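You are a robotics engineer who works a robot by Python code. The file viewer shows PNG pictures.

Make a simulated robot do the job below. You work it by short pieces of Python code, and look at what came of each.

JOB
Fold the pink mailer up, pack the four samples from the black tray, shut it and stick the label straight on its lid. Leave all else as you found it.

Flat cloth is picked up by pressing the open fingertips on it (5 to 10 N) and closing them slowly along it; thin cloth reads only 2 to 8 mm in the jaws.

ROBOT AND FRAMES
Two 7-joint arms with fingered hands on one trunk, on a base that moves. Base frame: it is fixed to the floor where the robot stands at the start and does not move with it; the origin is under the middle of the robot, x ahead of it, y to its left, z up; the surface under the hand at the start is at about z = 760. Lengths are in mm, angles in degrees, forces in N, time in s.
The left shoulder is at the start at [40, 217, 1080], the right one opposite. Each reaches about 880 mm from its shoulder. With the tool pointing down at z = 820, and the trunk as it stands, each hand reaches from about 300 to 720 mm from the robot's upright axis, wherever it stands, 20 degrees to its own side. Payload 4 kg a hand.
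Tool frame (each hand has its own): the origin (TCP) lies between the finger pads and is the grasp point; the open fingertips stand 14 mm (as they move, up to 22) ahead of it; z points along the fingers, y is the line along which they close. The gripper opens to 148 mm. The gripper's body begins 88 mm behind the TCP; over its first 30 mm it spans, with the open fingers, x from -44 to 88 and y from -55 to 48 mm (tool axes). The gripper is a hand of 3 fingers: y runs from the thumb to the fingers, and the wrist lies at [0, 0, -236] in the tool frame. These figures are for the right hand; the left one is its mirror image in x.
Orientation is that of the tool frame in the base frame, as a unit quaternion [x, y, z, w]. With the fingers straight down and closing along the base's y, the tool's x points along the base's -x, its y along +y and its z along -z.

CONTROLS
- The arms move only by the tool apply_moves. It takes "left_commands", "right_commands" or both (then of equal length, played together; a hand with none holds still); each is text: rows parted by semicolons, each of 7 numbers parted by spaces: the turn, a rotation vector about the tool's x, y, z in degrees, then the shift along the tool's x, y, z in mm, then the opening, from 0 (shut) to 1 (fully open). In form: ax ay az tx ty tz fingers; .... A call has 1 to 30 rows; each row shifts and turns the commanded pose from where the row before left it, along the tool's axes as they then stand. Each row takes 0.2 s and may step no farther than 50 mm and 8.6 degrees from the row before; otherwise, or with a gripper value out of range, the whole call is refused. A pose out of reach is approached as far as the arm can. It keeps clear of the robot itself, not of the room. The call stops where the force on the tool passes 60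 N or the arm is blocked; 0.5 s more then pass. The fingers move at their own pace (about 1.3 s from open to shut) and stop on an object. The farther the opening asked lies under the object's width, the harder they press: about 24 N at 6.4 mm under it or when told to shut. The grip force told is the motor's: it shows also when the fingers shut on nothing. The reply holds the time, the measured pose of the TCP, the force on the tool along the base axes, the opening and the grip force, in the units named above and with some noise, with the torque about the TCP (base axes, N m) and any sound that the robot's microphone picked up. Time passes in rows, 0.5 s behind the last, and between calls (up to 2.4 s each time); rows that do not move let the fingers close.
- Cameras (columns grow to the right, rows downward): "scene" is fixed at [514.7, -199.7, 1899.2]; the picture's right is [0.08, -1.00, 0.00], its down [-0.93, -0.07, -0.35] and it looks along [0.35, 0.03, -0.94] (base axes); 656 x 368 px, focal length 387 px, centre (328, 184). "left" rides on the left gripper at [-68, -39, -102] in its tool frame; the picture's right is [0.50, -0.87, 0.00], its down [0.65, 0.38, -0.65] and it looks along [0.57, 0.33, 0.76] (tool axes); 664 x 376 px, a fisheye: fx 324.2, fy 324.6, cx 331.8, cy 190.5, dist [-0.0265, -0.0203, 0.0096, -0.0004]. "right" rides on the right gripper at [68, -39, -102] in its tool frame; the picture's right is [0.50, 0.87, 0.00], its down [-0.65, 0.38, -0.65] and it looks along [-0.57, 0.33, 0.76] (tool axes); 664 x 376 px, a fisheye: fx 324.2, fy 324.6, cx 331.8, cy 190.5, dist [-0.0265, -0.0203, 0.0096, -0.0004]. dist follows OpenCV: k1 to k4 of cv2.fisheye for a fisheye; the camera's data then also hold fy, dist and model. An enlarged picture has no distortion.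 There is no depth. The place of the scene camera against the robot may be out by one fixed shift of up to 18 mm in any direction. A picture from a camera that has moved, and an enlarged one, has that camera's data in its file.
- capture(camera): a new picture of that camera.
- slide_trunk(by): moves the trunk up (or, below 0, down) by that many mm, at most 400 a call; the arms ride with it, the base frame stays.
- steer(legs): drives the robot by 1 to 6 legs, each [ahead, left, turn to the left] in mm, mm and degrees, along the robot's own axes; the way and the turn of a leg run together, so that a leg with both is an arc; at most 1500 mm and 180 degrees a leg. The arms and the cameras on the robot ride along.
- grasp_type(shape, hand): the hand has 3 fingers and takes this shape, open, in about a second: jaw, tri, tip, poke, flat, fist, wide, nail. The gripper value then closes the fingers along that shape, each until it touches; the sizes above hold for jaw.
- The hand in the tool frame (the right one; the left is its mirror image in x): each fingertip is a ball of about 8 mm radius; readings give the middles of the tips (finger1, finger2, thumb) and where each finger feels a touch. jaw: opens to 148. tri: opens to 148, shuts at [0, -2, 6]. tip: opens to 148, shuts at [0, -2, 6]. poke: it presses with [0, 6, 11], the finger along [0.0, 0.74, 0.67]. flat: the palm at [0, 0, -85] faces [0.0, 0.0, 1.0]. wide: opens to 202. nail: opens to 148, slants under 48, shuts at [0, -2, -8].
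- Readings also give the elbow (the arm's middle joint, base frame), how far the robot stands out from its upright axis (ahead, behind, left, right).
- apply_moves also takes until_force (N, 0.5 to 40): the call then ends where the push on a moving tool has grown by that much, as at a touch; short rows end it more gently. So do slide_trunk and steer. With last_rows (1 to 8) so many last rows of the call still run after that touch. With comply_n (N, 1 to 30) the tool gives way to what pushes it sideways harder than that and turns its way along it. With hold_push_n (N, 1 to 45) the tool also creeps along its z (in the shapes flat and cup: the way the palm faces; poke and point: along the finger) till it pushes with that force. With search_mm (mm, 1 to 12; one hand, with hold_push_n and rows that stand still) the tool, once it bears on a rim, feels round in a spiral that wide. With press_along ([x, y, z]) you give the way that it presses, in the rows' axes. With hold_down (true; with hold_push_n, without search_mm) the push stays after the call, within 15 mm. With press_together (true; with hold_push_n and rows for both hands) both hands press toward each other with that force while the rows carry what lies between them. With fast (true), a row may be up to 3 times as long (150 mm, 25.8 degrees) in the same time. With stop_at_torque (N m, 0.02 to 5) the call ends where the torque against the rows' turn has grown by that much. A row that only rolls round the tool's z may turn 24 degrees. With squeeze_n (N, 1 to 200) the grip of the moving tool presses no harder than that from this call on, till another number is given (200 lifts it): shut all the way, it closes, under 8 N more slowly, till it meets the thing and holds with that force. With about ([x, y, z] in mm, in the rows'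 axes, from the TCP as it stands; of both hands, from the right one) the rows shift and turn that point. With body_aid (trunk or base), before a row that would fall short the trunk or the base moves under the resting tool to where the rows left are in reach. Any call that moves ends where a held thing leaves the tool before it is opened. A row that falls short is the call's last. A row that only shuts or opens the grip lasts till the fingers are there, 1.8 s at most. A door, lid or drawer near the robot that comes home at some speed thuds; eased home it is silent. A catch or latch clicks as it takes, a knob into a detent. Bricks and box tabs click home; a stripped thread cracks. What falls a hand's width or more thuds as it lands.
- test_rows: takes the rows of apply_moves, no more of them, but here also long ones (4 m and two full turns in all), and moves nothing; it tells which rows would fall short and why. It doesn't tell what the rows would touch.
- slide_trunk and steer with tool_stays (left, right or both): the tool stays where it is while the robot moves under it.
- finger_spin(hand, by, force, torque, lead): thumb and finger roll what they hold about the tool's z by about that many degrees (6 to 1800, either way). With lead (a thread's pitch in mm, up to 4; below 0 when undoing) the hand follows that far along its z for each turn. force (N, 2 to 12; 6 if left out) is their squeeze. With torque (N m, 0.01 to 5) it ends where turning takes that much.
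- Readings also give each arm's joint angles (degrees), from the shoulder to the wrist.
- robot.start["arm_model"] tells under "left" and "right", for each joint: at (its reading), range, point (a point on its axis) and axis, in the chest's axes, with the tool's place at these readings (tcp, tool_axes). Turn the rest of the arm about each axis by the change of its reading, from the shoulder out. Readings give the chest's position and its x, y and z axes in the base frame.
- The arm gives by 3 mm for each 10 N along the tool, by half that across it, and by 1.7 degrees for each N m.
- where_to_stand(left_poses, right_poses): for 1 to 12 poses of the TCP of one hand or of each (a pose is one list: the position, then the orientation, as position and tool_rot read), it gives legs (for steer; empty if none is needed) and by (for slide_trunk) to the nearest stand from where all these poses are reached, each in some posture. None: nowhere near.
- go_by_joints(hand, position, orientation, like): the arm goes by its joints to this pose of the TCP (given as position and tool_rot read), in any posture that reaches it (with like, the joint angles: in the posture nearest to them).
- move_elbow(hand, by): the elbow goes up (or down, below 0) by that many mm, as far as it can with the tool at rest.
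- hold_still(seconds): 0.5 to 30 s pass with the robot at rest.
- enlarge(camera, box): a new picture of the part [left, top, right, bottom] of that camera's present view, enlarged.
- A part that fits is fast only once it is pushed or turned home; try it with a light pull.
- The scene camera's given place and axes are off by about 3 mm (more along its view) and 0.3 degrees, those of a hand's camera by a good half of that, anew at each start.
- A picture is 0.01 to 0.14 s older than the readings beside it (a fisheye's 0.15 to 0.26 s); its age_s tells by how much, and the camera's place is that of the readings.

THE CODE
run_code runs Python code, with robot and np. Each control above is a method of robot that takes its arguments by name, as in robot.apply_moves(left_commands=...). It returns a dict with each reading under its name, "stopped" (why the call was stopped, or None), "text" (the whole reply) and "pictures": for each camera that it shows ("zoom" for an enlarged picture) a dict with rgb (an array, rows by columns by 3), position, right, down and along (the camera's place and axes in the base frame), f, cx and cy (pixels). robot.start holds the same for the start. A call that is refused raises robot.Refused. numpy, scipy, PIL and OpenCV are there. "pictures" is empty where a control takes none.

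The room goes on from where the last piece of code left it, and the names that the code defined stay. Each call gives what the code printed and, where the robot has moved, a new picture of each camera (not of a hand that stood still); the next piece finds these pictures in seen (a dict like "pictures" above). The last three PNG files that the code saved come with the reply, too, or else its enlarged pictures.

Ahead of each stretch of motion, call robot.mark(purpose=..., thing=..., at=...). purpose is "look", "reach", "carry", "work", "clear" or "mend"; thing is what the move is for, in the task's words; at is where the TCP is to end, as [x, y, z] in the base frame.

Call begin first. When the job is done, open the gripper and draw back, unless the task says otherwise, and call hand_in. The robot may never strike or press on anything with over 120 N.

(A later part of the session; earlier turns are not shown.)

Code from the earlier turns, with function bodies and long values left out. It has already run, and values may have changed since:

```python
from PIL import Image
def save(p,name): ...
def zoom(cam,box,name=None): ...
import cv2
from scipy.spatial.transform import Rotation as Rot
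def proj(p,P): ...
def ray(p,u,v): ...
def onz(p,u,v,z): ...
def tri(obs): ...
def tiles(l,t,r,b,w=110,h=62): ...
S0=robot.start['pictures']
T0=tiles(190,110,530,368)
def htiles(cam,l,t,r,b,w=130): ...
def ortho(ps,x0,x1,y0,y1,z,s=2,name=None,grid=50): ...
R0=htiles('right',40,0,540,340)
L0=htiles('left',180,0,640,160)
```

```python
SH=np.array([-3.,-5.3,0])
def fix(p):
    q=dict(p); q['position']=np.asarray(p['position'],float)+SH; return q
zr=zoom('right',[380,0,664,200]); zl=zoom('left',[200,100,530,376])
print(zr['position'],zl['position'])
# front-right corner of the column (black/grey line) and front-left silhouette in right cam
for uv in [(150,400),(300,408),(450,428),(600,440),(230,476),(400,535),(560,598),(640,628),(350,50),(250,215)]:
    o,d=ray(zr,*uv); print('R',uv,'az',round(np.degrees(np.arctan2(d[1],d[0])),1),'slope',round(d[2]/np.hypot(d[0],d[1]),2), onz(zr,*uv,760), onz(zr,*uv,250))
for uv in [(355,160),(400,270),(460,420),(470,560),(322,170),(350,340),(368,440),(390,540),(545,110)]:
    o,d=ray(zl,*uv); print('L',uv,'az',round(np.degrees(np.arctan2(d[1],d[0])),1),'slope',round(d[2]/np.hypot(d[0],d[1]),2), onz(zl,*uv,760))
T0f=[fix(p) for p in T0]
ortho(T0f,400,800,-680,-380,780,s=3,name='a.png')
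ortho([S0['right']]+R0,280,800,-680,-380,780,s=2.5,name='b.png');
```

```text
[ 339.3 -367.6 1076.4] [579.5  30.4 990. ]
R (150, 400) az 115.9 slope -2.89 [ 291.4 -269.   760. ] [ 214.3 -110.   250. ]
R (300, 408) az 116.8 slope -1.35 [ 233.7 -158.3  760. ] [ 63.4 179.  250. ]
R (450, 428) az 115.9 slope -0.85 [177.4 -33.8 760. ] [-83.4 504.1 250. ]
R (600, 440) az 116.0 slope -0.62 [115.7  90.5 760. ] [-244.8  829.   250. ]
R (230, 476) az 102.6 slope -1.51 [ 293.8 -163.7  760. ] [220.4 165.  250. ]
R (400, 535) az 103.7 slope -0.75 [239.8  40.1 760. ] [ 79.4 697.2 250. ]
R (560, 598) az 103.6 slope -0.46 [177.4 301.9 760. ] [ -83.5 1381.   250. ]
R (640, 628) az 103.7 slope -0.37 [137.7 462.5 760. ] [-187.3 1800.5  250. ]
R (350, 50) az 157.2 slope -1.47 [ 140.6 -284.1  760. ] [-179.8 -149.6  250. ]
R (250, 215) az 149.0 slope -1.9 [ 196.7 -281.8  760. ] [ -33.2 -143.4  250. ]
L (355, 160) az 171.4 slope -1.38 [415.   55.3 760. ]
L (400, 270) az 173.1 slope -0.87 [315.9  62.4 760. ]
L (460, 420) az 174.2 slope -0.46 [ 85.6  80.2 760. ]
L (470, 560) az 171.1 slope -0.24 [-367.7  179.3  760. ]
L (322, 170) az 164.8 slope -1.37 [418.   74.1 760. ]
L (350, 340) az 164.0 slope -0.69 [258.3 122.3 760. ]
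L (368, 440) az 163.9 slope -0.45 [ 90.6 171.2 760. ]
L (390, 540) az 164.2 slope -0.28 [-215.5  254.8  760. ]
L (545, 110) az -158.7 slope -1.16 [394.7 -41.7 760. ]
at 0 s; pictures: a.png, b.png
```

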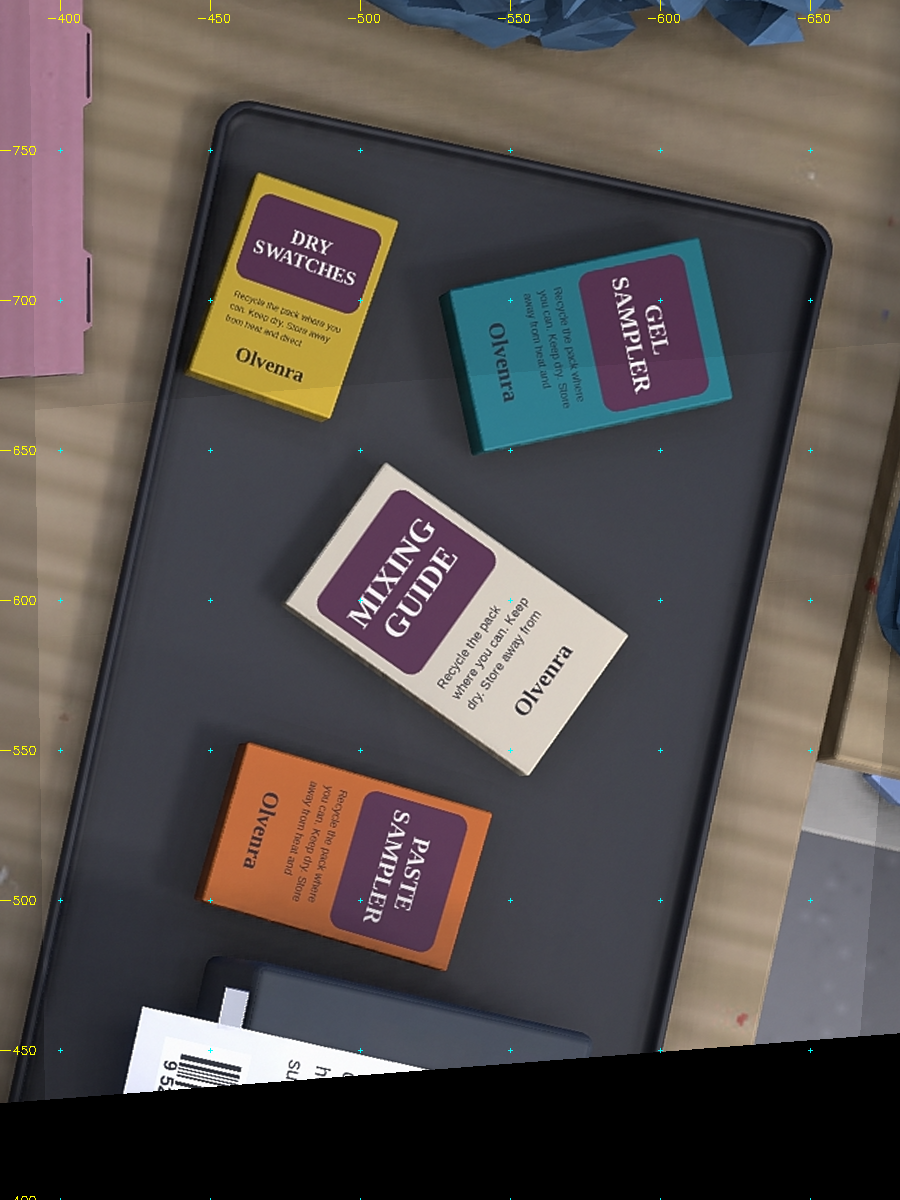

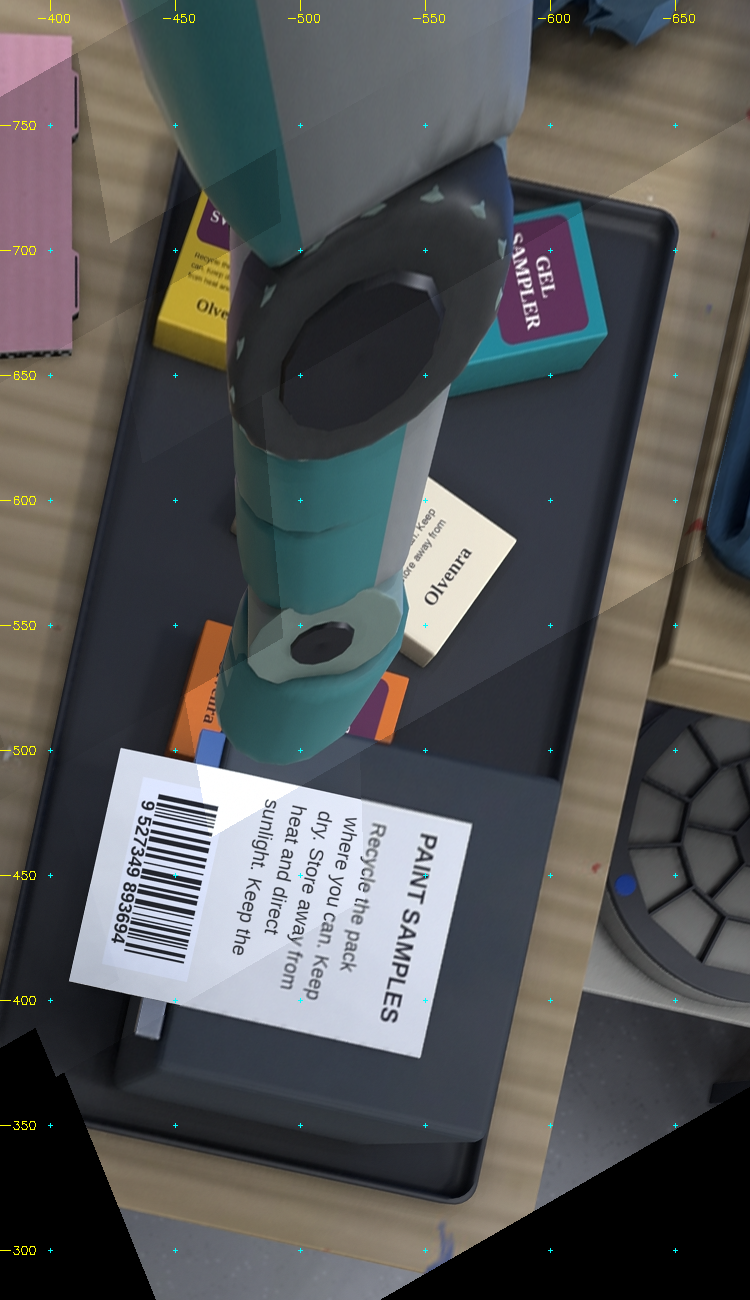

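```python
np.set_printoptions(precision=2,suppress=True,linewidth=160)
st=robot.start
def pose(r,h):
    return np.array(r[h+'_position'],float),Rot.from_quat(r[h+'_tool_rot']).as_matrix()
p,R=pose(st,'right')
cam=S0['right']
def tool_ray(cam,u,v,p,R):
    o,d=ray(cam,u,v); return R.T@(o-p),R.T@d
# finger1 (+x,+y): plane through z axis and direction e1; side face 9mm toward camera
for nm,e,pts in [('f1',np.array([.866,.5,0]),[(549,160),(528,89),(520,56)]),('th',np.array([0,-1.,0]),[(112,160),(130,89),(140,56)])]:
    n=np.cross(e,[0,0,1.]); 
    for (u,v) in pts:
        o,d=tool_ray(cam,u,v,p,R); nn=n*np.sign(o@n)
        for off in (9,):
            s=(off-o@nn)/(d@nn); X=o+s*d; print(nm,(u,v),'r,z',round(X@e,1),round(X[2],1))
# label height
zs=[q for q in T0f]
def scene_ray_pt(P): return (np.array(S0['scene']['position'])+SH, np.array(P,float))
def tri_pts(L):
    A=np.zeros((3,3));b=np.zeros(3)
    for o,P in L:
        d=np.array(P,float)-o; d/=np.linalg.norm(d);M=np.eye(3)-np.outer(d,d);A+=M;b+=M@o
    return np.linalg.solve(A,b)
oS=np.array(S0['scene']['position'])+SH; oR=np.array(cam['position'])
print('label corner',tri_pts([(oS,[800-1007/3,-380-142/3,780]),(oR,[800-748/2.5,-380-121/2.5,780])]))
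print('gel',tri_pts([(oS,[800-398/3,-380-732/3,780]),(oR,[800-334/2.5,-380-607/2.5,780])]))
print('mix',tri_pts([(oS,[800-636/3,-380-628/3,780]),(oR,[800-541/2.5,-380-516/2.5,780])]))
print('paste',tri_pts([(oS,[800-813/3,-380-492/3,780]),(oR,[800-678/2.5,-380-408/2.5,780])]))
print('dry',tri_pts([(oS,[800-368/3,-380-190/3,780]),(oR,[800-318/2.5,-380-160/2.5,780])]))
AM=st['arm_model']
def fk(h,q,full=False):
    m=AM[h]; Rr=np.eye(3); t=np.zeros(3); pts=[]; axs=[]
    for i in range(7):
        a=np.array(m['axis'][i]);a=a/np.linalg.norm(a);c=np.array(m['point'][i])
        pts.append(Rr@c+t);axs.append(Rr@a)
        Ri=Rot.from_rotvec(a*np.radians(q[i]-m['at'][i])).as_matrix()
        t=t+Rr@(c-Ri@c);Rr=Rr@Ri
    P=Rr@np.array(m['tcp'])+t; T=Rr@np.array(m['tool_axes']).T
    return (P,T,np.array(pts),np.array(axs)) if full else (P,T)
for h in ('left','right'):
    P,T,pts,axs=fk(h,np.zeros(7),True); print(h,P,T,pts,axs,sep='\n')
```

```text
f1 (549, 160) r,z 64.9 -49.2
f1 (528, 89) r,z 76.2 -17.9
f1 (520, 56) r,z 86.3 4.5
th (112, 160) r,z 66.3 -50.0
th (130, 89) r,z 78.6 -19.8
th (140, 56) r,z 88.2 2.7
label corner [ 466.95 -415.34  842.06]
gel [ 667.62 -624.13  778.86]
mix [ 588.53 -591.16  773.94]
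paste [ 529.13 -543.9   779.36]
dry [ 678.02 -444.77  775.29]
left
[  39.22  216.86 -878.03]
[[-0.  1.  0.]
 [ 1. -0. -0.]
 [-0.  0. -1.]]
[[  35.2   147.7     0.8 ]
 [  35.18  217.9     0.72]
 [  35.7   217.77 -108.87]
 [  66.93  217.46 -364.4 ]
 [  37.31  217.36 -453.43]
 [  38.14  217.1  -642.32]
 [  38.34  217.01 -697.33]]
[[ 0.   -1.    0.  ]
 [ 1.    0.    0.  ]
 [-0.    0.    1.  ]
 [-0.   -1.    0.  ]
 [-0.    0.    1.  ]
 [-0.   -0.87  0.5 ]
 [-0.    0.    1.  ]]
right
[  39.11 -216.38 -877.43]
[[-0.  1.  0.]
 [ 1.  0. -0.]
 [-0.  0. -1.]]
[[  35.2  -145.1     1.2 ]
 [  35.12 -215.2     1.3 ]
 [  35.68 -215.37 -108.32]
 [  66.89 -215.64 -363.85]
 [  37.23 -215.72 -452.91]
 [  38.04 -215.93 -641.73]
 [  38.31 -216.06 -696.73]]
[[ 0.   -1.    0.  ]
 [-1.   -0.   -0.  ]
 [ 0.   -0.   -1.  ]
 [ 0.   -1.    0.  ]
 [ 0.   -0.   -1.  ]
 [ 0.   -0.87 -0.5 ]
 [ 0.   -0.   -1.  ]]
at 0 s; pictures: none, as the robot has not moved
```

```python
sc=fix(S0['scene'])
TH=np.radians(-12.0); N=np.array([np.cos(TH),np.sin(TH),0]); Tt=np.array([-np.sin(TH),np.cos(TH),0]); W=np.array([0,0,1.])
def nt(P): return np.array([P@N,P@Tt,P[2]])
for uv in [(160,157),(132,213),(90,290),(255,185)]:
    print(uv,nt(onz(sc,*uv,0)))
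for uv,z in [((279,121),760),((197,345),760),((258,103),900),((448,153),900)]: print(uv,nt(onz(sc,*uv,z)))
# table edges from ortho (left cam, right cam)
for P in [(442,162),(600,129),(355,-250),(1150,6),(921,51)]: print(P,nt(np.array([*P,760.])))
from scipy.optimize import least_squares
def ik(h,P,R,chest,yaw,q0,wq=0.02):
    Rc=Rot.from_euler('z',yaw,degrees=True).as_matrix()
    Pl=Rc.T@(np.asarray(P)-np.asarray(chest))+np.array([-4,2,4.]);Rl=Rc.T@R
    rg=np.array(AM[h]['range']);q0=np.clip(q0,rg[:,0]+2.1,rg[:,1]-2.1)
    def f(q):
        p,T=fk(h,q); return np.r_[p-Pl,200*Rot.from_matrix(T@Rl.T).as_rotvec(),wq*(q-q0)]
    s=least_squares(f,q0,bounds=(rg[:,0]+2,rg[:,1]-2),max_nfev=60)
    return s.x,np.linalg.norm(s.fun[:6])
def frame(z,y):
    z=np.array(z,float);z/=np.linalg.norm(z);y=np.array(y,float);y=y-z*(y@z);y/=np.linalg.norm(y)
    return np.stack([np.cross(y,z),y,z],1)
def rot(a,deg): 
    a=np.array(a,float); return Rot.from_rotvec(a/np.linalg.norm(a)*np.radians(deg)).as_matrix()
for nb,tr,dz in [(575,130,-120),(560,130,-100)]:
  C=nb*N+160*Tt+760*W; chest=115*N+tr*Tt+(1080+dz)*W
  for nm,sg,ysg in [('back thumb up',1,-1),('back thumb down',1,1),('front thumb down',-1,1),('front thumb up',-1,-1)]:
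    q=np.array([50,30,-40,80,-60,100,0.]);out=[]
    for a in (0,40,80,120):
        Rr=rot(-sg*Tt,a); P=C+sg*72*N+Rr@(sg*55*N)+112*Tt; R=Rr@frame(-Tt,ysg*W)
        if a==0:
            best=None
            for j5,j6,j7 in [(-60,100,0),(-60,100,140),(-60,100,-140),(60,-100,0),(60,-100,140),(60,-100,-140)]:
                qq,e=ik('left',P,R,chest,-12,np.array([50,30,-40,80,j5,j6,j7]))
                if e<1 and j6>0: print('   alt',qq.round(0),round(e,1))
                if best is None or e<best[1]-.5: best=(qq,e)
            q,e=best
        else: q,e=ik('left',P,R,chest,-12,q)
        print(nb,nm,a,q.round(0),round(e,1))
```

```text
(160, 157) [1122.12 1019.87    0.  ]
(132, 213) [ 794.8  1022.06    0.  ]
(90, 290) [ 392.82 1040.67    0.  ]
(255, 185) [1115.7  473.6    0. ]
(279, 121) [1124.51  248.73  760.  ]
(197, 345) [405.36 236.49 760.  ]
(258, 103) [1093.31  286.88  900.  ]
(448, 153) [1091.17 -288.03  900.  ]
(442, 162) [398.66 250.36 760.  ]
(600, 129) [560.07 250.93 760.  ]
(355, -250) [ 399.22 -170.73  760.  ]
(1150, 6) [1123.62  244.97  760.  ]
(921, 51) [890.27 241.37 760.  ]
   alt [  51.   31.  -38.   53.  -75.  101. -120.] 0.0
   alt [  54.   33.  -47.   53.  -65.   97. -122.] 0.0
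575 back thumb up 0 [  51.   31.  -38.   53.  -75.  101. -120.] 0.0
575 back thumb up 40 [  49.   33.  -32.   63.  -76.   97. -150.] 0.0
575 back thumb up 80 [  39.   30.  -13.   83.  -90.   96. -170.] 17.7
575 back thumb up 120 [  30.   43.  -19.  112.  -90.   64. -170.] 82.9
   alt [ 55.  34. -51.  53. -61.  96.  57.] 0.0
   alt [ 52.  31. -39.  53. -73. 100.  60.] 0.0
   alt [  75.   38. -103.   53. -143.  -91.  -88.] 0.1
575 back thumb down 0 [ 55.  34. -51.  53. -61.  96.  57.] 0.0
575 back thumb down 40 [ 53.  37. -44.  63. -64.  92.  27.] 0.0
575 back thumb down 80 [ 47.  40. -36.  76. -66.  87.  -3.] 0.0
575 back thumb down 120 [ 39.  41. -29.  86. -69.  85. -38.] 0.0
   alt [ 28.  70. -56. 118. -30.  54.  58.] 0.0
   alt [  1.  43.  -4. 118. -75.  81.  87.] 0.0
   alt [  64.   72. -100.  118. -162.  -52. -115.] 0.0
575 front thumb down 0 [ 28.  70. -56. 118. -30.  54.  58.] 0.0
575 front thumb down 40 [ 40.  72. -63. 120. -25.  52. 101.] 0.0
575 front thumb down 80 [ 53.  70. -72. 115. -23.  54. 142.] 0.0
575 front thumb down 120 [ 73.  66. -96. 107. -12.  57. 170.] 0.0
   alt [  1.  40.  -2. 118. -78.  84. -92.] 0.0
   alt [  17.   66.  -40.  118.  -40.   57. -113.] 0.0
575 front thumb up 0 [  1.  40.  -2. 118. -78.  84. -92.] 0.0
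575 front thumb up 40 [  7.  45.  -4. 120. -73.  79. -46.] 0.0
575 front thumb up 80 [ 15.  47. -11. 115. -69.  76.  -6.] 0.0
575 front thumb up 120 [ 23.  48. -20. 107. -66.  76.  29.] 0.0
   alt [  48.   32.  -36.   56.  -74.   99. -120.] 0.0
   alt [  51.   34.  -46.   56.  -65.   96. -122.] 0.0
560 back thumb up 0 [  48.   32.  -36.   56.  -74.   99. -120.] 0.0
560 back thumb up 40 [  45.   33.  -31.   66.  -76.   96. -151.] 0.0
560 back thumb up 80 [  35.   31.  -12.   86.  -90.   95. -170.] 19.6
560 back thumb up 120 [  27.   45.  -19.  115.  -90.   62. -170.] 85.4
   alt [ 52.  35. -51.  56. -60.  94.  56.] 0.0
   alt [ 48.  32. -38.  56. -72.  99.  59.] 0.0
   alt [  73.   39. -103.   56. -144.  -88.  -92.] 0.1
560 back thumb down 0 [ 52.  35. -51.  56. -60.  94.  56.] 0.0
560 back thumb down 40 [ 50.  38. -44.  66. -63.  90.  26.] 0.0
560 back thumb down 80 [ 43.  41. -36.  79. -65.  86.  -5.] 0.0
560 back thumb down 120 [ 35.  42. -29.  88. -68.  84. -40.] 0.0
   alt [ 25.  70. -56. 118. -30.  53.  54.] 0.0
   alt [ -3.  43.  -4. 118. -75.  81.  84.] 0.0
   alt [  60.   72. -100.  118. -162.  -52. -119.] 0.0
560 front thumb down 0 [ 25.  70. -56. 118. -30.  53.  54.] 0.0
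560 front thumb down 40 [ 36.  72. -64. 120. -25.  52.  96.] 0.0
560 front thumb down 80 [ 49.  71. -72. 116. -22.  53. 138.] 0.0
560 front thumb down 120 [ 65.  67. -90. 109. -15.  56. 170.] 0.0
   alt [ -3.  40.  -1. 118. -78.  84. -95.] 0.0
   alt [  13.   66.  -40.  118.  -40.   57. -117.] 0.0
560 front thumb up 0 [ -3.  40.  -1. 118. -78.  84. -95.] 0.0
560 front thumb up 40 [  2.  44.  -4. 120. -73.  79. -50.] 0.0
560 front thumb up 80 [ 11.  47. -11. 116. -69.  76.  -9.] 0.0
560 front thumb up 120 [ 19.  48. -19. 108. -66.  75.  27.] 0.0
at 0 s; pictures: none, as the robot has not moved
```

```python
from scipy.interpolate import PchipInterpolator, CubicSpline
cmd={}; last={}; opn={'left':1.0,'right':1.0}
def sync(r,hs=('left','right')):
    for h in hs: cmd[h]=pose(r,h)
def show(r,hs=('left','right')):
    last['r']=r
    print('t',r['clock'],'stopped:',r['stopped'])
    for h in hs:
        P,R=pose(r,h)
        print(' ',h,'P',P,'nt',nt(P),'F(n,t,w)',nt(np.array(r[h+'_ft_force'],float)),'tq',nt(np.array(r[h+'_torque'],float)),'w',r[h+'_width'],'g',r[h+'_grip_force'],'q',np.round(r[h+'_joint angles']))
        if h in cmd: print('     err',P-cmd[h][0],np.degrees(Rot.from_matrix(R@cmd[h][1].T).as_rotvec()))
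    known=('clock','left_position','left_tool_rot','left_ft_force','left_torque','left_width','left_grip_force','left_shape','left_fingertips','left_joint','left_elbow','right_position','right_tool_rot','right_ft_force','right_torque','right_width','right_grip_force','right_shape','right_fingertips','right_joint','right_elbow','trunk travel','robot x','stands out','chest')
    for ln in r['text'].split('\n'):
        if not ln.startswith(known): print('  >>',ln)
p,R=pose(st,'right')
robot.mark(purpose='reach',thing='pink mailer',at=[464,-302,884])
r=robot.steer(legs=[[127.3,116.8,-12]]); show(r); print(r['robot x, y, heading'])
r=robot.slide_trunk(by=-90); sync(r); show(r); print(r['chest position'],r['robot x, y, heading'])
```

```text
t 2.3 stopped: None
  left P [655.4  64.7 886.3] nt [627.63 199.55 886.3 ] F(n,t,w) [-1.54  0.49 -0.4 ] tq [ 0.03 -0.    0.  ] w 147.9 g 0.0 q [ 100.   21.  -97.   93. -113.  104.  -52.]
  right P [ 470.9 -301.7  973.5] nt [ 523.34 -197.2   973.5 ] F(n,t,w) [-0.1   0.49  0.5 ] tq [-0.02 -0.01  0.  ] w 148.1 g 0.1 q [ 100.   63.  -77.  116. -128.  137.   94.]
[139.1, 99.8, -11.6]
t 4.0 stopped: None
  left P [656.5  65.5 797.8] nt [628.54 200.56 797.8 ] F(n,t,w) [-0.77  0.76 -0.6 ] tq [ 0.02 -0.03  0.  ] w 147.9 g 0.0 q [ 100.   21.  -97.   93. -113.  104.  -52.]
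     err [0. 0. 0.] [0. 0. 0.]
  right P [ 471.1 -301.9  885.2] nt [ 523.57 -197.36  885.2 ] F(n,t,w) [-0.35 -0.28 -0.2 ] tq [-0.04  0.03  0.02] w 148.1 g 0.0 q [ 100.   63.  -77.  116. -128.  137.   94.]
     err [0. 0. 0.] [0. 0. 0.]
[145.4, 100.4, 992.4] [139.1, 99.7, -11.6]
at 4 s; pictures: scene, right, left
```

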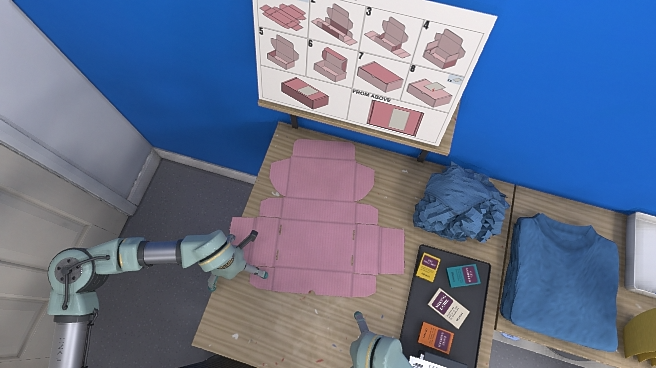

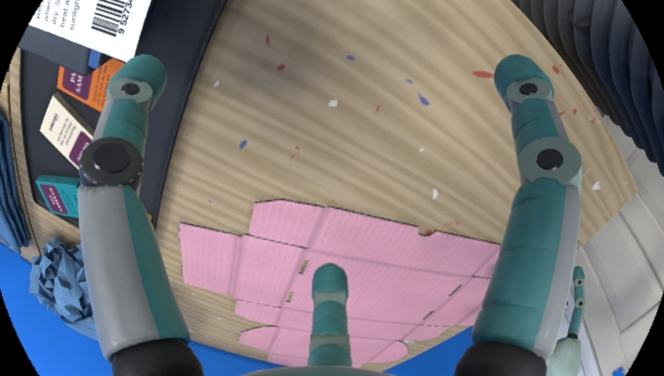

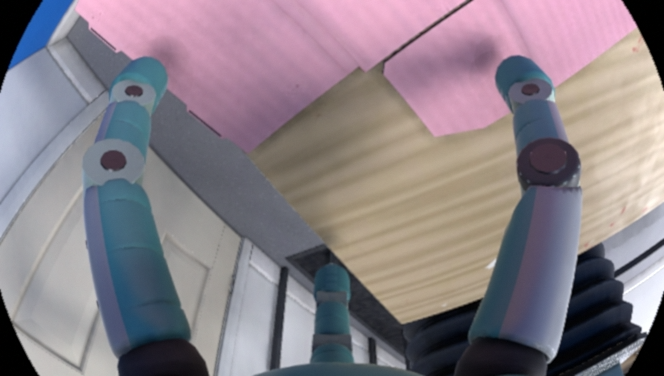

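```python
from scipy.spatial.transform import Slerp, RotationSpline
def ang(Ra,Rb): return np.degrees(Rot.from_matrix(Ra.T@Rb).magnitude())
def plan(h,wps,v=42,a=7.5,n=None,ease=True,start=None):
    P0,R0=start[:2] if start else cmd[h]; o0=start[2] if start else opn[h]
    Ps=[np.array(P0,float)];Rs=[R0];os_=[o0]
    for w in wps:
        Ps.append(np.array(w[0],float));Rs.append(w[1] if w[1] is not None else Rs[-1]);os_.append(w[2] if len(w)>2 and w[2] is not None else os_[-1])
    s=[0]
    for i in range(1,len(Ps)): s.append(s[-1]+max(np.linalg.norm(Ps[i]-Ps[i-1])/v,ang(Rs[i-1],Rs[i])/a,abs(os_[i]-os_[i-1])/.16,1e-3))
    s=np.array(s); fp=PchipInterpolator(s,np.array(Ps)); fo=PchipInterpolator(s,os_); fr=Slerp(s,Rot.from_matrix(np.array(Rs)))
    m=n or max(1,int(np.ceil(s[-1]+(1.0 if ease else 0))))
    while True:
        w=np.ones(m)
        if ease and m>=4: w[0]=.55;w[-1]=.45
        ss=np.cumsum(w)/w.sum()*s[-1]; ss=np.minimum(ss,s[-1])
        out=[(fp(x),fr(x).as_matrix(),float(np.clip(fo(x),0,1))) for x in ss]
        prev=[(P0,R0,o0)]+out
        if all(np.linalg.norm(prev[i+1][0]-prev[i][0])<49 and ang(prev[i][1],prev[i+1][1])<8.4 for i in range(m)): return out
        m+=1
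def rows(h,poses,start=None):
    P,R=start[:2] if start else cmd[h]; out=[]
    for Pn,Rn,o in poses:
        rv=np.degrees(Rot.from_matrix(R.T@Rn).as_rotvec()); t=R.T@(Pn-P)
        out.append(' '.join('%.3f'%x for x in [*rv,*t,o])); P,R=Pn,Rn
    return '; '.join(out)
def both(wl,wr,**k):
    a=plan('left',wl,**k);b=plan('right',wr,**k);n=max(len(a),len(b))
    return plan('left',wl,n=n,**k),plan('right',wr,n=n,**k)
def pad(L,R_):
    if L and R_:
        n=max(len(L),len(R_)); L=L+[L[-1]]*(n-len(L)); R_=R_+[R_[-1]]*(n-len(R_))
    return L,R_
def test(L=None,R=None):
    L,R=pad(L,R); k={}
    for h,ps in (('left',L),('right',R)):
        if ps:
            if len(ps)>30: ps=[ps[i] for i in np.unique(np.round(np.linspace(0,len(ps)-1,30)).astype(int))]
            k[h+'_commands']=rows(h,ps)
    print('test',len(L or R),robot.test_rows(**k)['text'])
def go(L=None,R=None,quiet=False,**kw):
    L,R=pad(L,R); n=len(L or R); hs=[h for h,p in (('left',L),('right',R)) if p]
    nch=int(np.ceil(n/30)); sz=int(np.ceil(n/nch))
    for i in range(0,n,sz):
        k=dict(kw)
        for h,ps in (('left',L),('right',R)):
            if ps: k[h+'_commands']=rows(h,ps[i:i+sz])
        r=robot.apply_moves(**k)
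        for h,ps in (('left',L),('right',R)):
            if ps: e=ps[i:i+sz][-1]; cmd[h]=(e[0],e[1]); opn[h]=e[2]
        if r['stopped']: break
    last['r']=r
    if not quiet or r['stopped']: show(r,hs)
    if r['stopped'] or 'hold_push_n' in kw:
        for h in hs: resync(r,h)
    return r
def resync(r,h):
    P,R=pose(r,h); F=R.T@np.array(r[h+'_ft_force'],float)
    if np.linalg.norm(F)<2: F=F*0
    cmd[h]=(P-R@(F*np.array([.15,.15,.3])),R)
def still(h,n,o=None): return [(cmd[h][0],cmd[h][1],opn[h] if o is None else o)]*n
def tips(r,h):
    P,R=pose(r,h); return np.array([P+R@np.array(t) for t in r[h+'_fingertips']])
def mark(purpose,thing,P): robot.mark(purpose=purpose,thing=thing,at=[round(float(x),1) for x in P])
L1=htiles('left',60,0,600,200); ortho([seen['left']]+L1,420,800,-120,200,762,s=2.5,name='a.png')
R1=htiles('right',160,160,540,376); ortho([seen['right']]+R1,560,900,-440,0,762,s=2.5,name='b.png')
# planned poses
U0=np.array([1.,0,0]);V0=np.array([0,1.,0]);C0=np.array([745,-150.5,762.])
def holdpose(C,U,V,u,v,tilt,z,rr=20.5,zt=8):
    R=rot(V,-tilt)@frame(-W,-U)       # thumb far, wrist leaning to the robot
    return C+u*U+v*V+(8+z)*W-R@np.array([0,rr/2,zt]),R
Ph,Rh=holdpose(C0,U0,V0,-5,-45,25,14)
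print(Ph,Rh)
CB=565*N+159*Tt+762*W
RLb=frame(-Tt,W)
PL=CB+130*N+300*Tt+0*W
wl=[(cmd['left'][0]+60*Tt+25*W+10*N,Slerp([0,1],Rot.from_matrix([cmd['left'][1],RLb]))(.15).as_matrix(),.8),(PL+30*Tt+20*W-10*N,Slerp([0,1],Rot.from_matrix([cmd['left'][1],RLb]))(.8).as_matrix(),.3),(PL,RLb,.18)]
wr=[(Ph+60*W-40*U0-15*V0,Slerp([0,1],Rot.from_matrix([cmd['right'][1],Rh]))(.85).as_matrix(),.2),(Ph,Rh,.17)]
a,b=both(wl,wr); test(a,b); print(ang(cmd['left'][1],RLb))
```

```text
[ 745.91 -195.5   795.58] [[ 0.   -0.91  0.42]
 [-1.    0.    0.  ]
 [ 0.   -0.42 -0.91]]
test 25 left hand would fall short: row 9, 10, 11, 12, 13, 14, 15, 16, 17, 18, 19, 20, 21, 22, 23, 24 (row 9: joint 3, 6 at its end (1 is at the shoulder); short by 9.0 mm and 3.0 degrees; the last pose is in reach with the trunk moved by -150.0 mm; with body_aid the robot looks for a place from which the rows are in reach)
left fingertips at the last pose, as now bent (base frame): [[704.0, 314.0, 804.0], [843.0, 285.0, 804.0], [773.0, 299.0, 681.0]]
right fingertips at the last pose, as now bent (base frame): [[711.0, -266.0, 774.0], [710.0, -124.0, 773.0], [822.0, -195.0, 825.0]]
179.7032046459247
at 4 s; pictures: scene, a.png, b.png
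```

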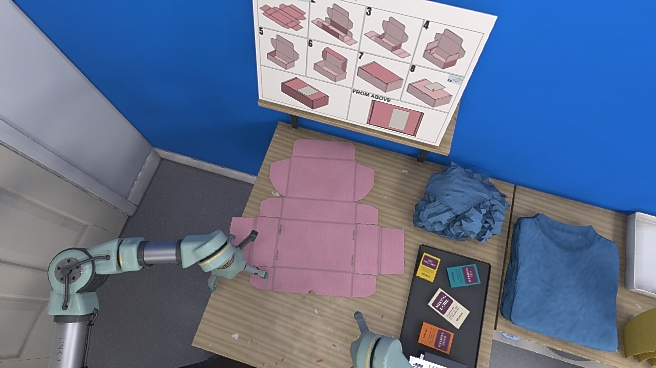

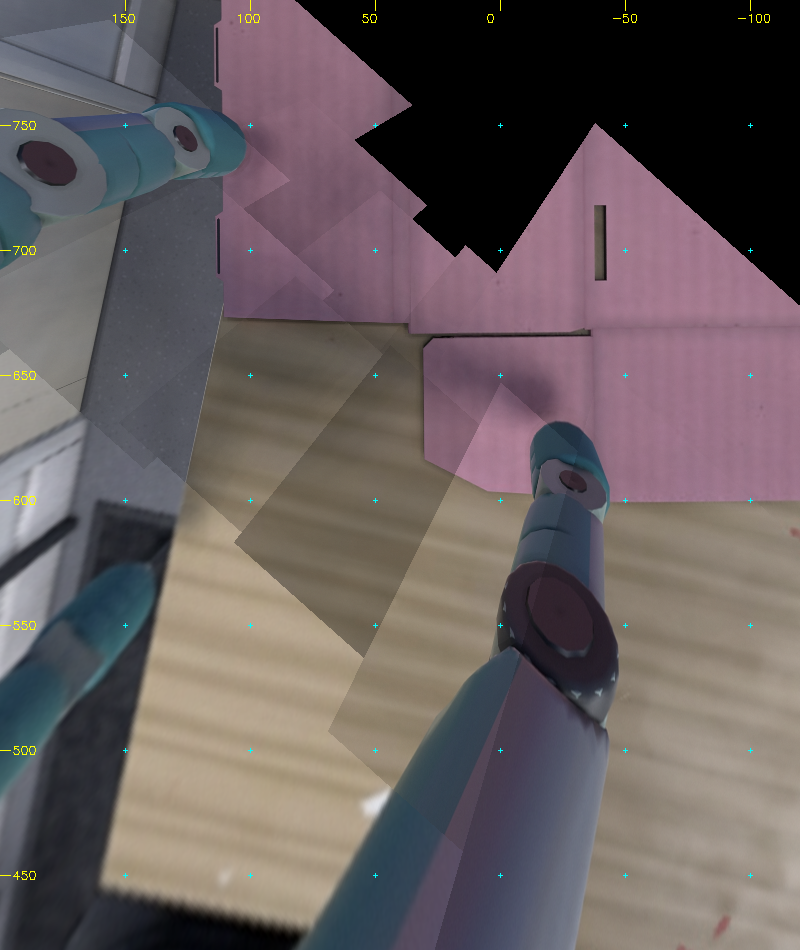

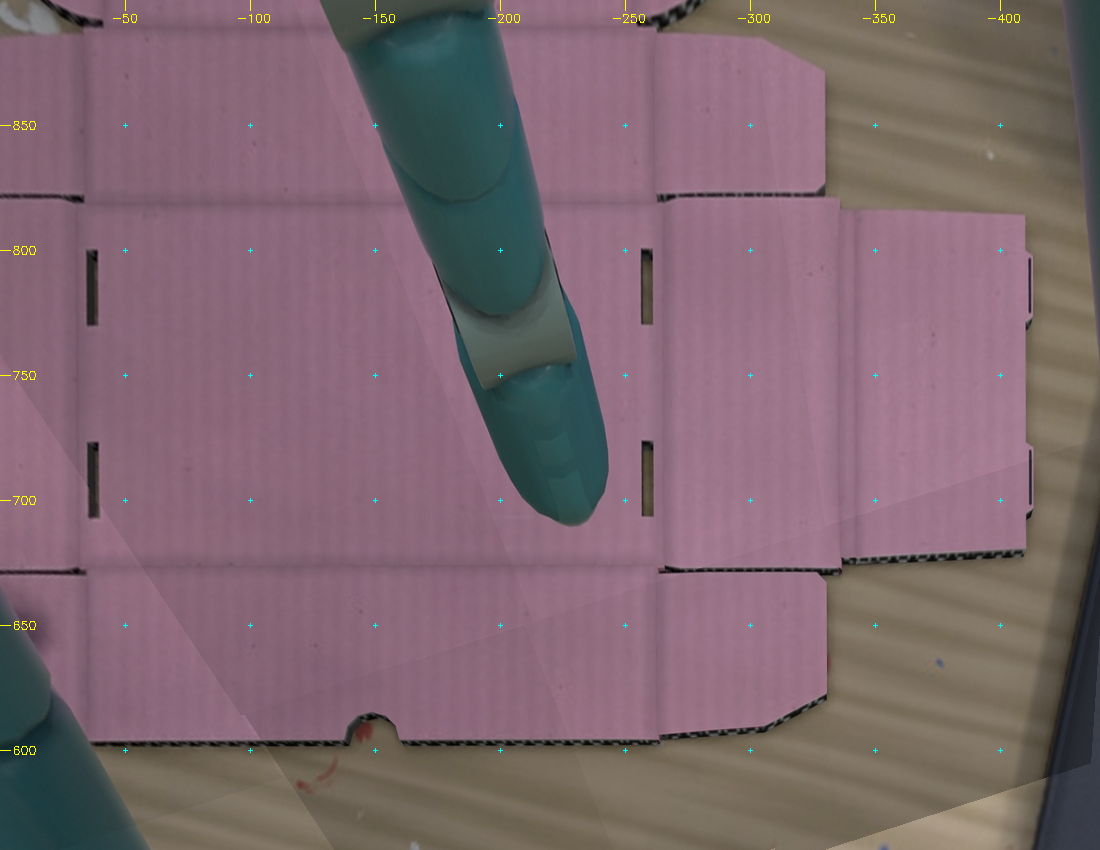

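```python
def fingerR(z,d,adeg):
    # tool z along z, the finger that sits at polar angle adeg (tool) points to d
    return frame(z,d)@rot([0,0,1],90-adeg)
def sl(Ra,Rb,f): return Slerp([0,1],Rot.from_matrix([Ra,Rb]))(f).as_matrix()
RLb=rot(-Tt,10)@fingerR(-Tt,-W,150)
print(RLb@np.array([-.866,.5,0]), nt(RLb@np.array([-68,-39,-102])), ang(cmd['left'][1],RLb))
PL=CB+124*N+222*Tt+85*W
wl=[(cmd['left'][0]+75*Tt+35*W+22*N,sl(cmd['left'][1],RLb,.35),.75),(PL,RLb,.365)]
wr=[(Ph+55*W-50*U0-20*V0,sl(cmd['right'][1],Rh,.8),.25),(Ph,Rh,.17)]
a,b=both(wl,wr); test(a,b)
```

```text
[ 0.17 -0.04 -0.98] [ 73.59 102.   -27.02] 100.21070043543823
test 15 every row is in reach
left fingertips at the last pose, as now bent (base frame): [[766.0, 221.0, 767.0], [676.0, 241.0, 876.0], [813.0, 211.0, 901.0]]
right fingertips at the last pose, as now bent (base frame): [[710.0, -266.0, 773.0], [711.0, -124.0, 773.0], [822.0, -195.0, 825.0]]
at 4 s; pictures: scene
```

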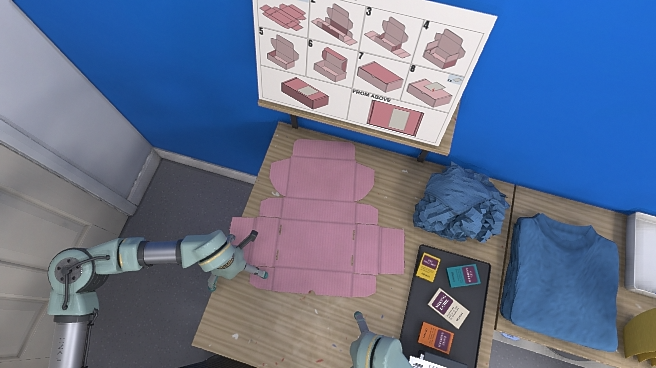

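```python
def hand_spheres(h,P,R,o,zt=None):
    rr=8+74*o
    j1=np.array([35,-90.]); j2=np.array([36,-43])*(1-o)+np.array([65.5,-49.5])*o+np.array([3,2])*4*o*(1-o)
    j3=np.array([20,-16])*(1-o)+np.array([77,-19])*o; tp=np.array([rr,6. if zt is None else zt])
    out=[];lab=[]
    for a_ in (30,150,270):
        e=np.array([np.cos(np.radians(a_)),np.sin(np.radians(a_)),0])
        for k,(A,B,ra,rb) in enumerate([(j1,j2,13,12),(j2,j3,11.5,10.5),(j3,tp,10.5,8)]):
            for s in np.linspace(0,1,7):
                q=A+(B-A)*s; out.append([*(e*q[0]+np.array([0,0,q[1]])),ra+(rb-ra)*s]); lab.append('f%d.%d'%(a_,k+1) if not(k==2 and s==1) else 'tip%d'%a_)
        for z in (-100,-112,-124): out.append([*(e*34+np.array([0,0,z])),14]);lab.append('palm')
    for z in np.arange(-98,-137,-12):
        for a_ in range(0,360,30): out.append([29*np.cos(np.radians(a_)),29*np.sin(np.radians(a_)),z,12]);lab.append('palm')
    for z in np.arange(-160,-260,-20): out.append([0,0,z,46]);lab.append('wrist')
    sx=-1 if h=='left' else 1
    out.append([sx*72,-41,-108,18]);lab.append('cam')
    for s in np.linspace(0,1,5): out.append([sx*(35+35*s),-(20+20*s),-135+20*s,8]);lab.append('camarm')
    out=np.array(out); return P+out[:,:3]@R.T,out[:,3],lab
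def lowest(h,poses):
    res=[]
    for P,R,o in poses:
        c,rad,lab=hand_spheres(h,P,R,o); i=np.argmin(c[:,2]-rad); res.append((round(c[i,2]-rad[i]),lab[i],round(c[i]@Tt)))
    return res
print(lowest('left',a)); print(lowest('right',b))
if min(x[0] for x in lowest('left',a))>772:
    mark('reach','pink mailer',Ph); r=go(a,b); print(r['left_fingertips'],r['right_fingertips'])
```

```text
[(785, 'tip150', 251), (786, 'tip150', 267), (788, 'tip150', 281), (790, 'tip150', 294), (790, 'tip150', 305), (789, 'tip150', 315), (789, 'tip150', 324), (789, 'tip150', 332), (791, 'tip150', 340), (792, 'tip150', 347), (795, 'tip150', 354), (796, 'f150.1', 410), (792, 'f150.1', 417), (788, 'f150.1', 422), (786, 'f150.1', 425)]
[(870, 'tip30', -156), (867, 'tip30', -155), (864, 'tip30', -153), (861, 'tip30', -150), (858, 'tip30', -145), (855, 'tip30', -139), (851, 'tip30', -132), (848, 'tip30', -124), (844, 'tip30', -115), (839, 'tip30', -105), (834, 'tip30', -94), (828, 'tip30', -83), (811, 'tip30', -71), (788, 'tip30', -60), (778, 'tip30', -55)]
t 8.5 stopped: None
  left P [753.8 230.3 848.3] nt [689.45 381.99 848.3 ] F(n,t,w) [0.53 1.34 0.5 ] tq [-0.01  0.02  0.01] w 53.9 g 0.1 q [ 65.  46. -64.  49. -53. 109. -81.]
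     err [0.64 0.88 1.3 ] [-0.2  -0.2   0.08]
  right P [ 744.9 -192.5  798.2] nt [768.65 -33.42 798.2 ] F(n,t,w) [-1.14  0.06  0.3 ] tq [-0.   -0.03  0.01] w 25.9 g 0.1 q [  91.   34.  -87.   87. -133.   89.   18.]
     err [-1.01  3.    2.62] [ 0.18  0.01 -0.04]
  >> left joints allow a turn about the tool's z of: [90.0, -280.0]
  >> right joints allow a turn about the tool's z of: [170.0, -200.0]
[[-30.2, 17.4, 6.4], [29.6, 17.0, 6.3], [-0.6, -35.3, 6.1]] [[16.5, 9.7, 4.7], [-16.7, 10.5, 4.5], [0.5, -21.0, 6.1]]
at 8 s; pictures: scene, right, left
```

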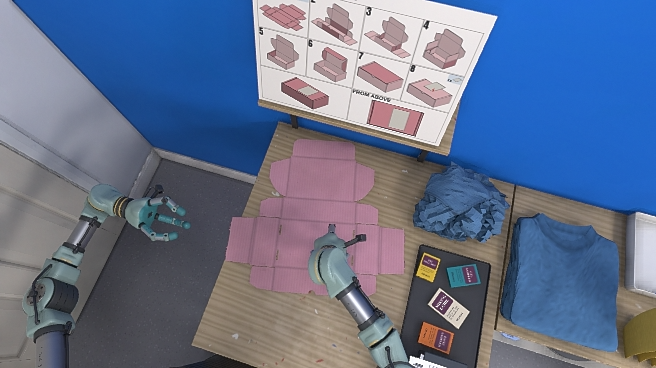

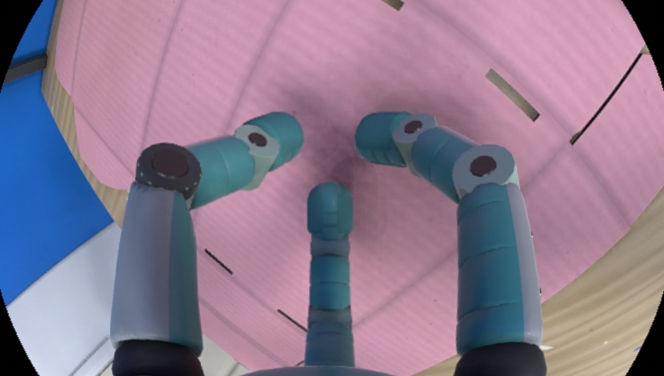

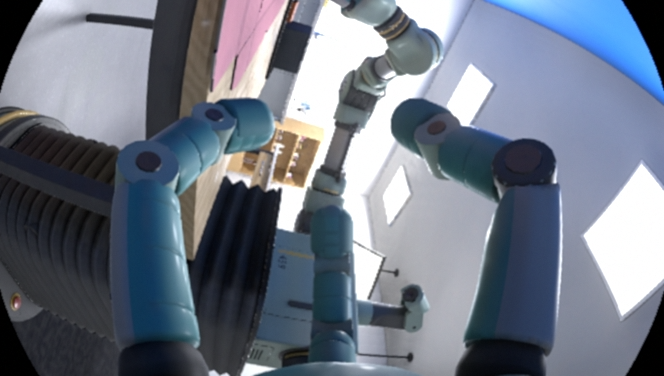

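```python
def joints_from(h,cam,r,sets):
    p,R=pose(r,h)
    for adeg,pts in sets:
        e=np.array([np.cos(np.radians(adeg)),np.sin(np.radians(adeg)),0]); n=np.cross(e,[0,0,1.])
        for (u,v) in pts:
            o,d=tool_ray(cam,u,v,p,R); nn=n*np.sign(o@n); s=(9-o@nn)/(d@nn); X=o+s*d; print(h,adeg,(u,v),'r,z',round(X@e,1),round(X[2],1))
joints_from('right',seen['right'],r,[(30,[(483,166),(413,126)]),(270,[(165,165),(257,139)])])
joints_from('left',seen['left'],r,[(150,[(148,161),(213,115)]),(270,[(524,160),(436,127)])])
z1=zoom('scene',[120,175,210,255],'a.png'); z2=zoom('left',[120,0,320,200],'b.png')
```

```text
right 30 (483, 166) r,z 51.6 -37.3
right 30 (413, 126) r,z 37.7 -5.0
right 270 (165, 165) r,z 55.5 -39.4
right 270 (257, 139) r,z 33.9 -10.8
left 150 (148, 161) r,z 58.6 -44.4
left 150 (213, 115) r,z 49.8 -13.5
left 270 (524, 160) r,z 60.1 -44.9
left 270 (436, 127) r,z 42.9 -15.8
at 8 s; pictures: a.png, b.png
```

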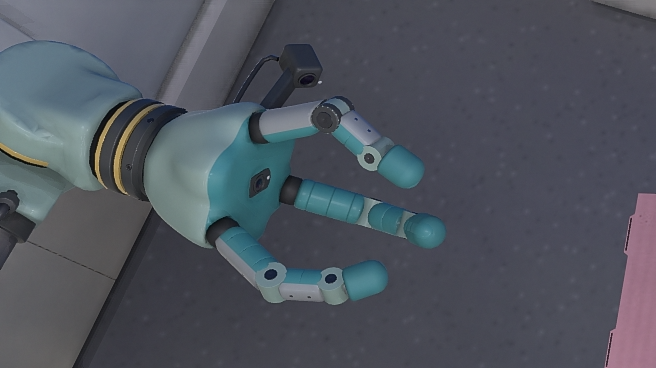

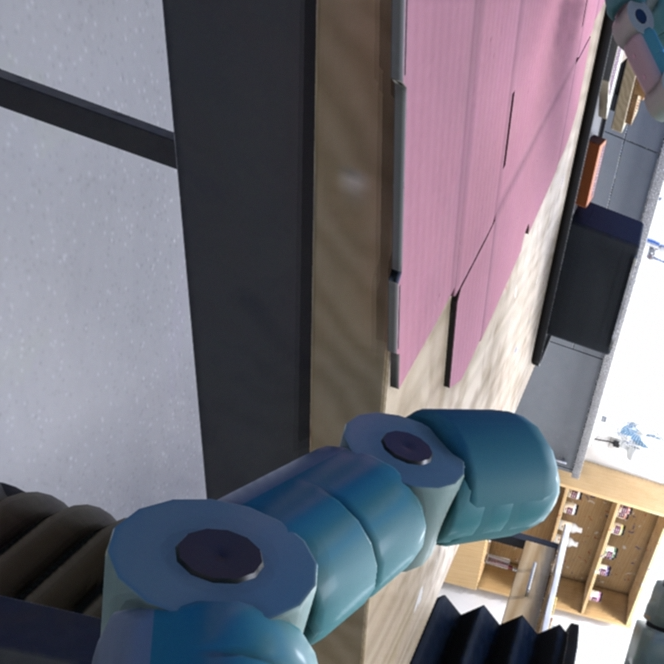

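```python
shape={'left':'jaw','right':'jaw'}
def chain(o,shp='jaw'):
    if shp=='flat': return [np.array(x,float) for x in ([35,-90],[35,-42],[35,-9],[35,15])]
    xs=[0,.17,.365,1]
    j2=np.array([np.interp(o,xs,[48,53.5,59,65.5]),np.interp(o,xs,[-37,-39.5,-44.5,-49.5])])
    j3=np.array([np.interp(o,xs,[25,35.5,46,77]),np.interp(o,xs,[-9,-10,-14.5,-19])])
    return [np.array([35,-90.]),j2,j3,np.array([8+74*o,6.])]
def hand_spheres(h,P,R,o,shp=None):
    j1,j2,j3,tp=chain(o,shp or shape[h])
    out=[];lab=[]
    for a_ in (30,150,270):
        e=np.array([np.cos(np.radians(a_)),np.sin(np.radians(a_)),0])
        for k,(A,B,ra,rb) in enumerate([(j1,j2,11,11),(j2,j3,10.5,10),(j3,tp,10,8)]):
            for s in np.linspace(0,1,7):
                q=A+(B-A)*s; out.append([*(e*q[0]+np.array([0,0,q[1]])),ra+(rb-ra)*s]); lab.append('f%d.%d'%(a_,k+1) if not(k==2 and s==1) else 'tip%d'%a_)
        for z in (-98,-110,-122): out.append([*(e*35+np.array([0,0,z])),13]);lab.append('palm')
    for z in np.arange(-98,-137,-12):
        for a_ in range(0,360,30): out.append([31*np.cos(np.radians(a_)),31*np.sin(np.radians(a_)),z,12]);lab.append('palm')
    for z in (-150,-165): out.append([0,0,z,30]);lab.append('neck')
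    for z in np.arange(-200,-260,-20): out.append([0,0,z,48]);lab.append('wrist')
    sx=-1 if h=='left' else 1
    out.append([sx*74,-43,-110,16]);lab.append('cam')
    for s in np.linspace(0,1,5): out.append([sx*(35+35*s),-(20+20*s),-130+15*s,8]);lab.append('camarm')
    out=np.array(out); return P+out[:,:3]@R.T,out[:,3],lab
def holdflat(C,U,V,u,v,tilt,z):
    R=rot(V,-tilt)@frame(-W,-U)
    return C+u*U+v*V+(8+z)*W-R@np.array([0,17.5,15]),R
Ph,Rh=holdflat(C0,U0,V0,-12,-45,33,3)
mark('reach','pink mailer',Ph)
r=robot.grasp_type(shape='flat',hand='right'); shape['right']='flat'; opn['right']=1.0
show(r,['right']); print(r['right_fingertips'],tips(r,'right'))
```

```text
t 9.4 stopped: None
  right P [ 744.8 -192.6  798.3] nt [768.57 -33.54 798.3 ] F(n,t,w) [ 0.25  0.77 -0.2 ] tq [-0.01 -0.02 -0.01] w 142.1 g 0.0 q [  91.   34.  -87.   87. -133.   89.   18.]
     err [-1.11  2.9   2.72] [ 0.18  0.01 -0.04]
[[13.6, 12.2, 13.9], [-15.9, 8.1, 14.2], [-1.2, 31.3, -7.8]] [[ 739.6  -206.14  780.51]
 [ 743.47 -176.65  782.06]
 [ 713.14 -191.36  792.15]]
at 9 s; pictures: scene, right
```

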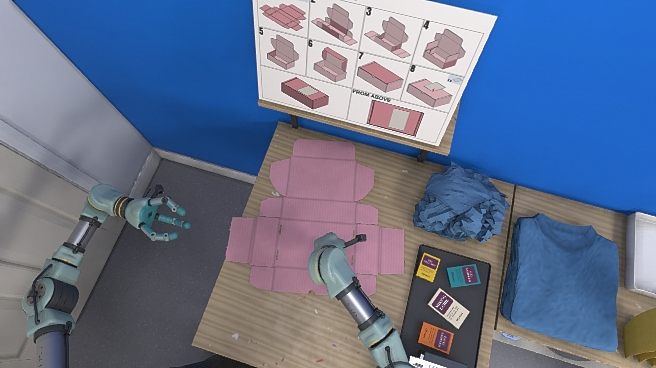

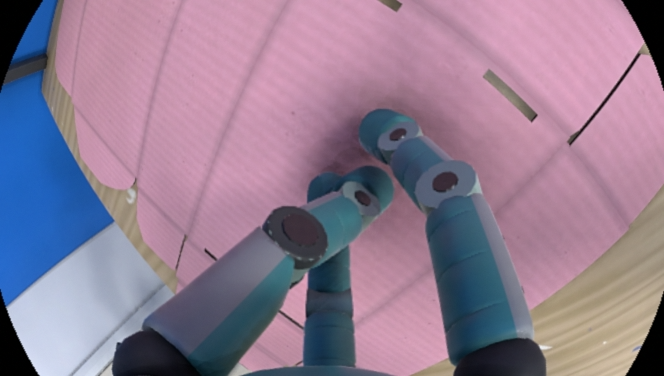

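```python
_chain=chain
def hand_spheres(h,P,R,o,shp=None):
    shp=shp or shape[h]
    out=[];lab=[]
    for a_ in (30,150,270):
        if shp=='flat':
            j1,j2,j3,tp=[np.array(x,float) for x in (([35,-90],[30,-43],[24,-10],[18,14]) if a_!=270 else ([35,-90],[10,-50],[-12,-25],[-31,-8]))]
        else: j1,j2,j3,tp=chain(o)
        e=np.array([np.cos(np.radians(a_)),np.sin(np.radians(a_)),0])
        for k,(A,B,ra,rb) in enumerate([(j1,j2,11,11),(j2,j3,10.5,10),(j3,tp,10,8)]):
            for s in np.linspace(0,1,7):
                q=A+(B-A)*s; out.append([*(e*q[0]+np.array([0,0,q[1]])),ra+(rb-ra)*s]); lab.append('f%d.%d'%(a_,k+1) if not(k==2 and s==1) else 'tip%d'%a_)
        for z in (-98,-110,-122): out.append([*(e*35+np.array([0,0,z])),13]);lab.append('palm')
    for z in np.arange(-98,-137,-12):
        for a_ in range(0,360,30): out.append([31*np.cos(np.radians(a_)),31*np.sin(np.radians(a_)),z,12]);lab.append('palm')
    for z in (-150,-165): out.append([0,0,z,30]);lab.append('neck')
    for z in np.arange(-200,-260,-20): out.append([0,0,z,48]);lab.append('wrist')
    sx=-1 if h=='left' else 1
    out.append([sx*74,-43,-110,16]);lab.append('cam')
    for s in np.linspace(0,1,5): out.append([sx*(35+35*s),-(20+20*s),-130+15*s,8]);lab.append('camarm')
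    out=np.array(out); return P+out[:,:3]@R.T,out[:,3],lab
FT=np.array([-1,10,14.])
def holdflat(C,U,V,u,v,tilt,z):
    R=rot(V,-tilt)@frame(-W,-U)
    return C+u*U+v*V+(8+z)*W-R@FT,R
sync(r)
Ph,Rh=holdflat(C0,U0,V0,-12,-45,30,4)
Pd,_=holdflat(C0,U0,V0,-12,-45,30,-5)
mark('reach','pink mailer',Pd)
ps=plan('right',[(Ph,Rh,1)]); ps=ps+[(Ph-3*k*W,Rh,1) for k in (1,2,3)]
r=go(R=ps,until_force=4); print(r['right_fingertips'],tips(r,'right'))
```

```text
t 10.9 stopped: stopped in row 4 (right hand): the force on the tool changed by as much as was asked; the commanded pose now lies on the row's line, as far along as the tool got
  right P [ 735.8 -197.   790.9] nt [760.68 -39.71 790.9 ] F(n,t,w) [0.16 1.67 2.1 ] tq [-0.01 -0.04  0.03] w 0.1 g 0.0 q [  88.   37.  -86.   95. -138.   86.   24.]
     err [ 1.14 -0.5   8.78] [-0.16  0.   -0.04]
  >> right_touch: [[12.3, 17.1, 23.3], -, -]
  >> right joints allow a turn about the tool's z of: [170.0, -220.0]
  >> stopped in row 4 (right hand): the force on the tool changed by as much as was asked; the commanded pose now lies on the row's line, as far along as the tool got
[[11.2, 11.2, 14.6], [-15.7, 8.2, 15.2], [0.2, 34.0, -11.3]] [[ 733.39 -208.25  772.69]
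 [ 736.31 -181.35  773.59]
 [ 700.7  -197.19  783.69]]
at 11 s; pictures: scene, right
```

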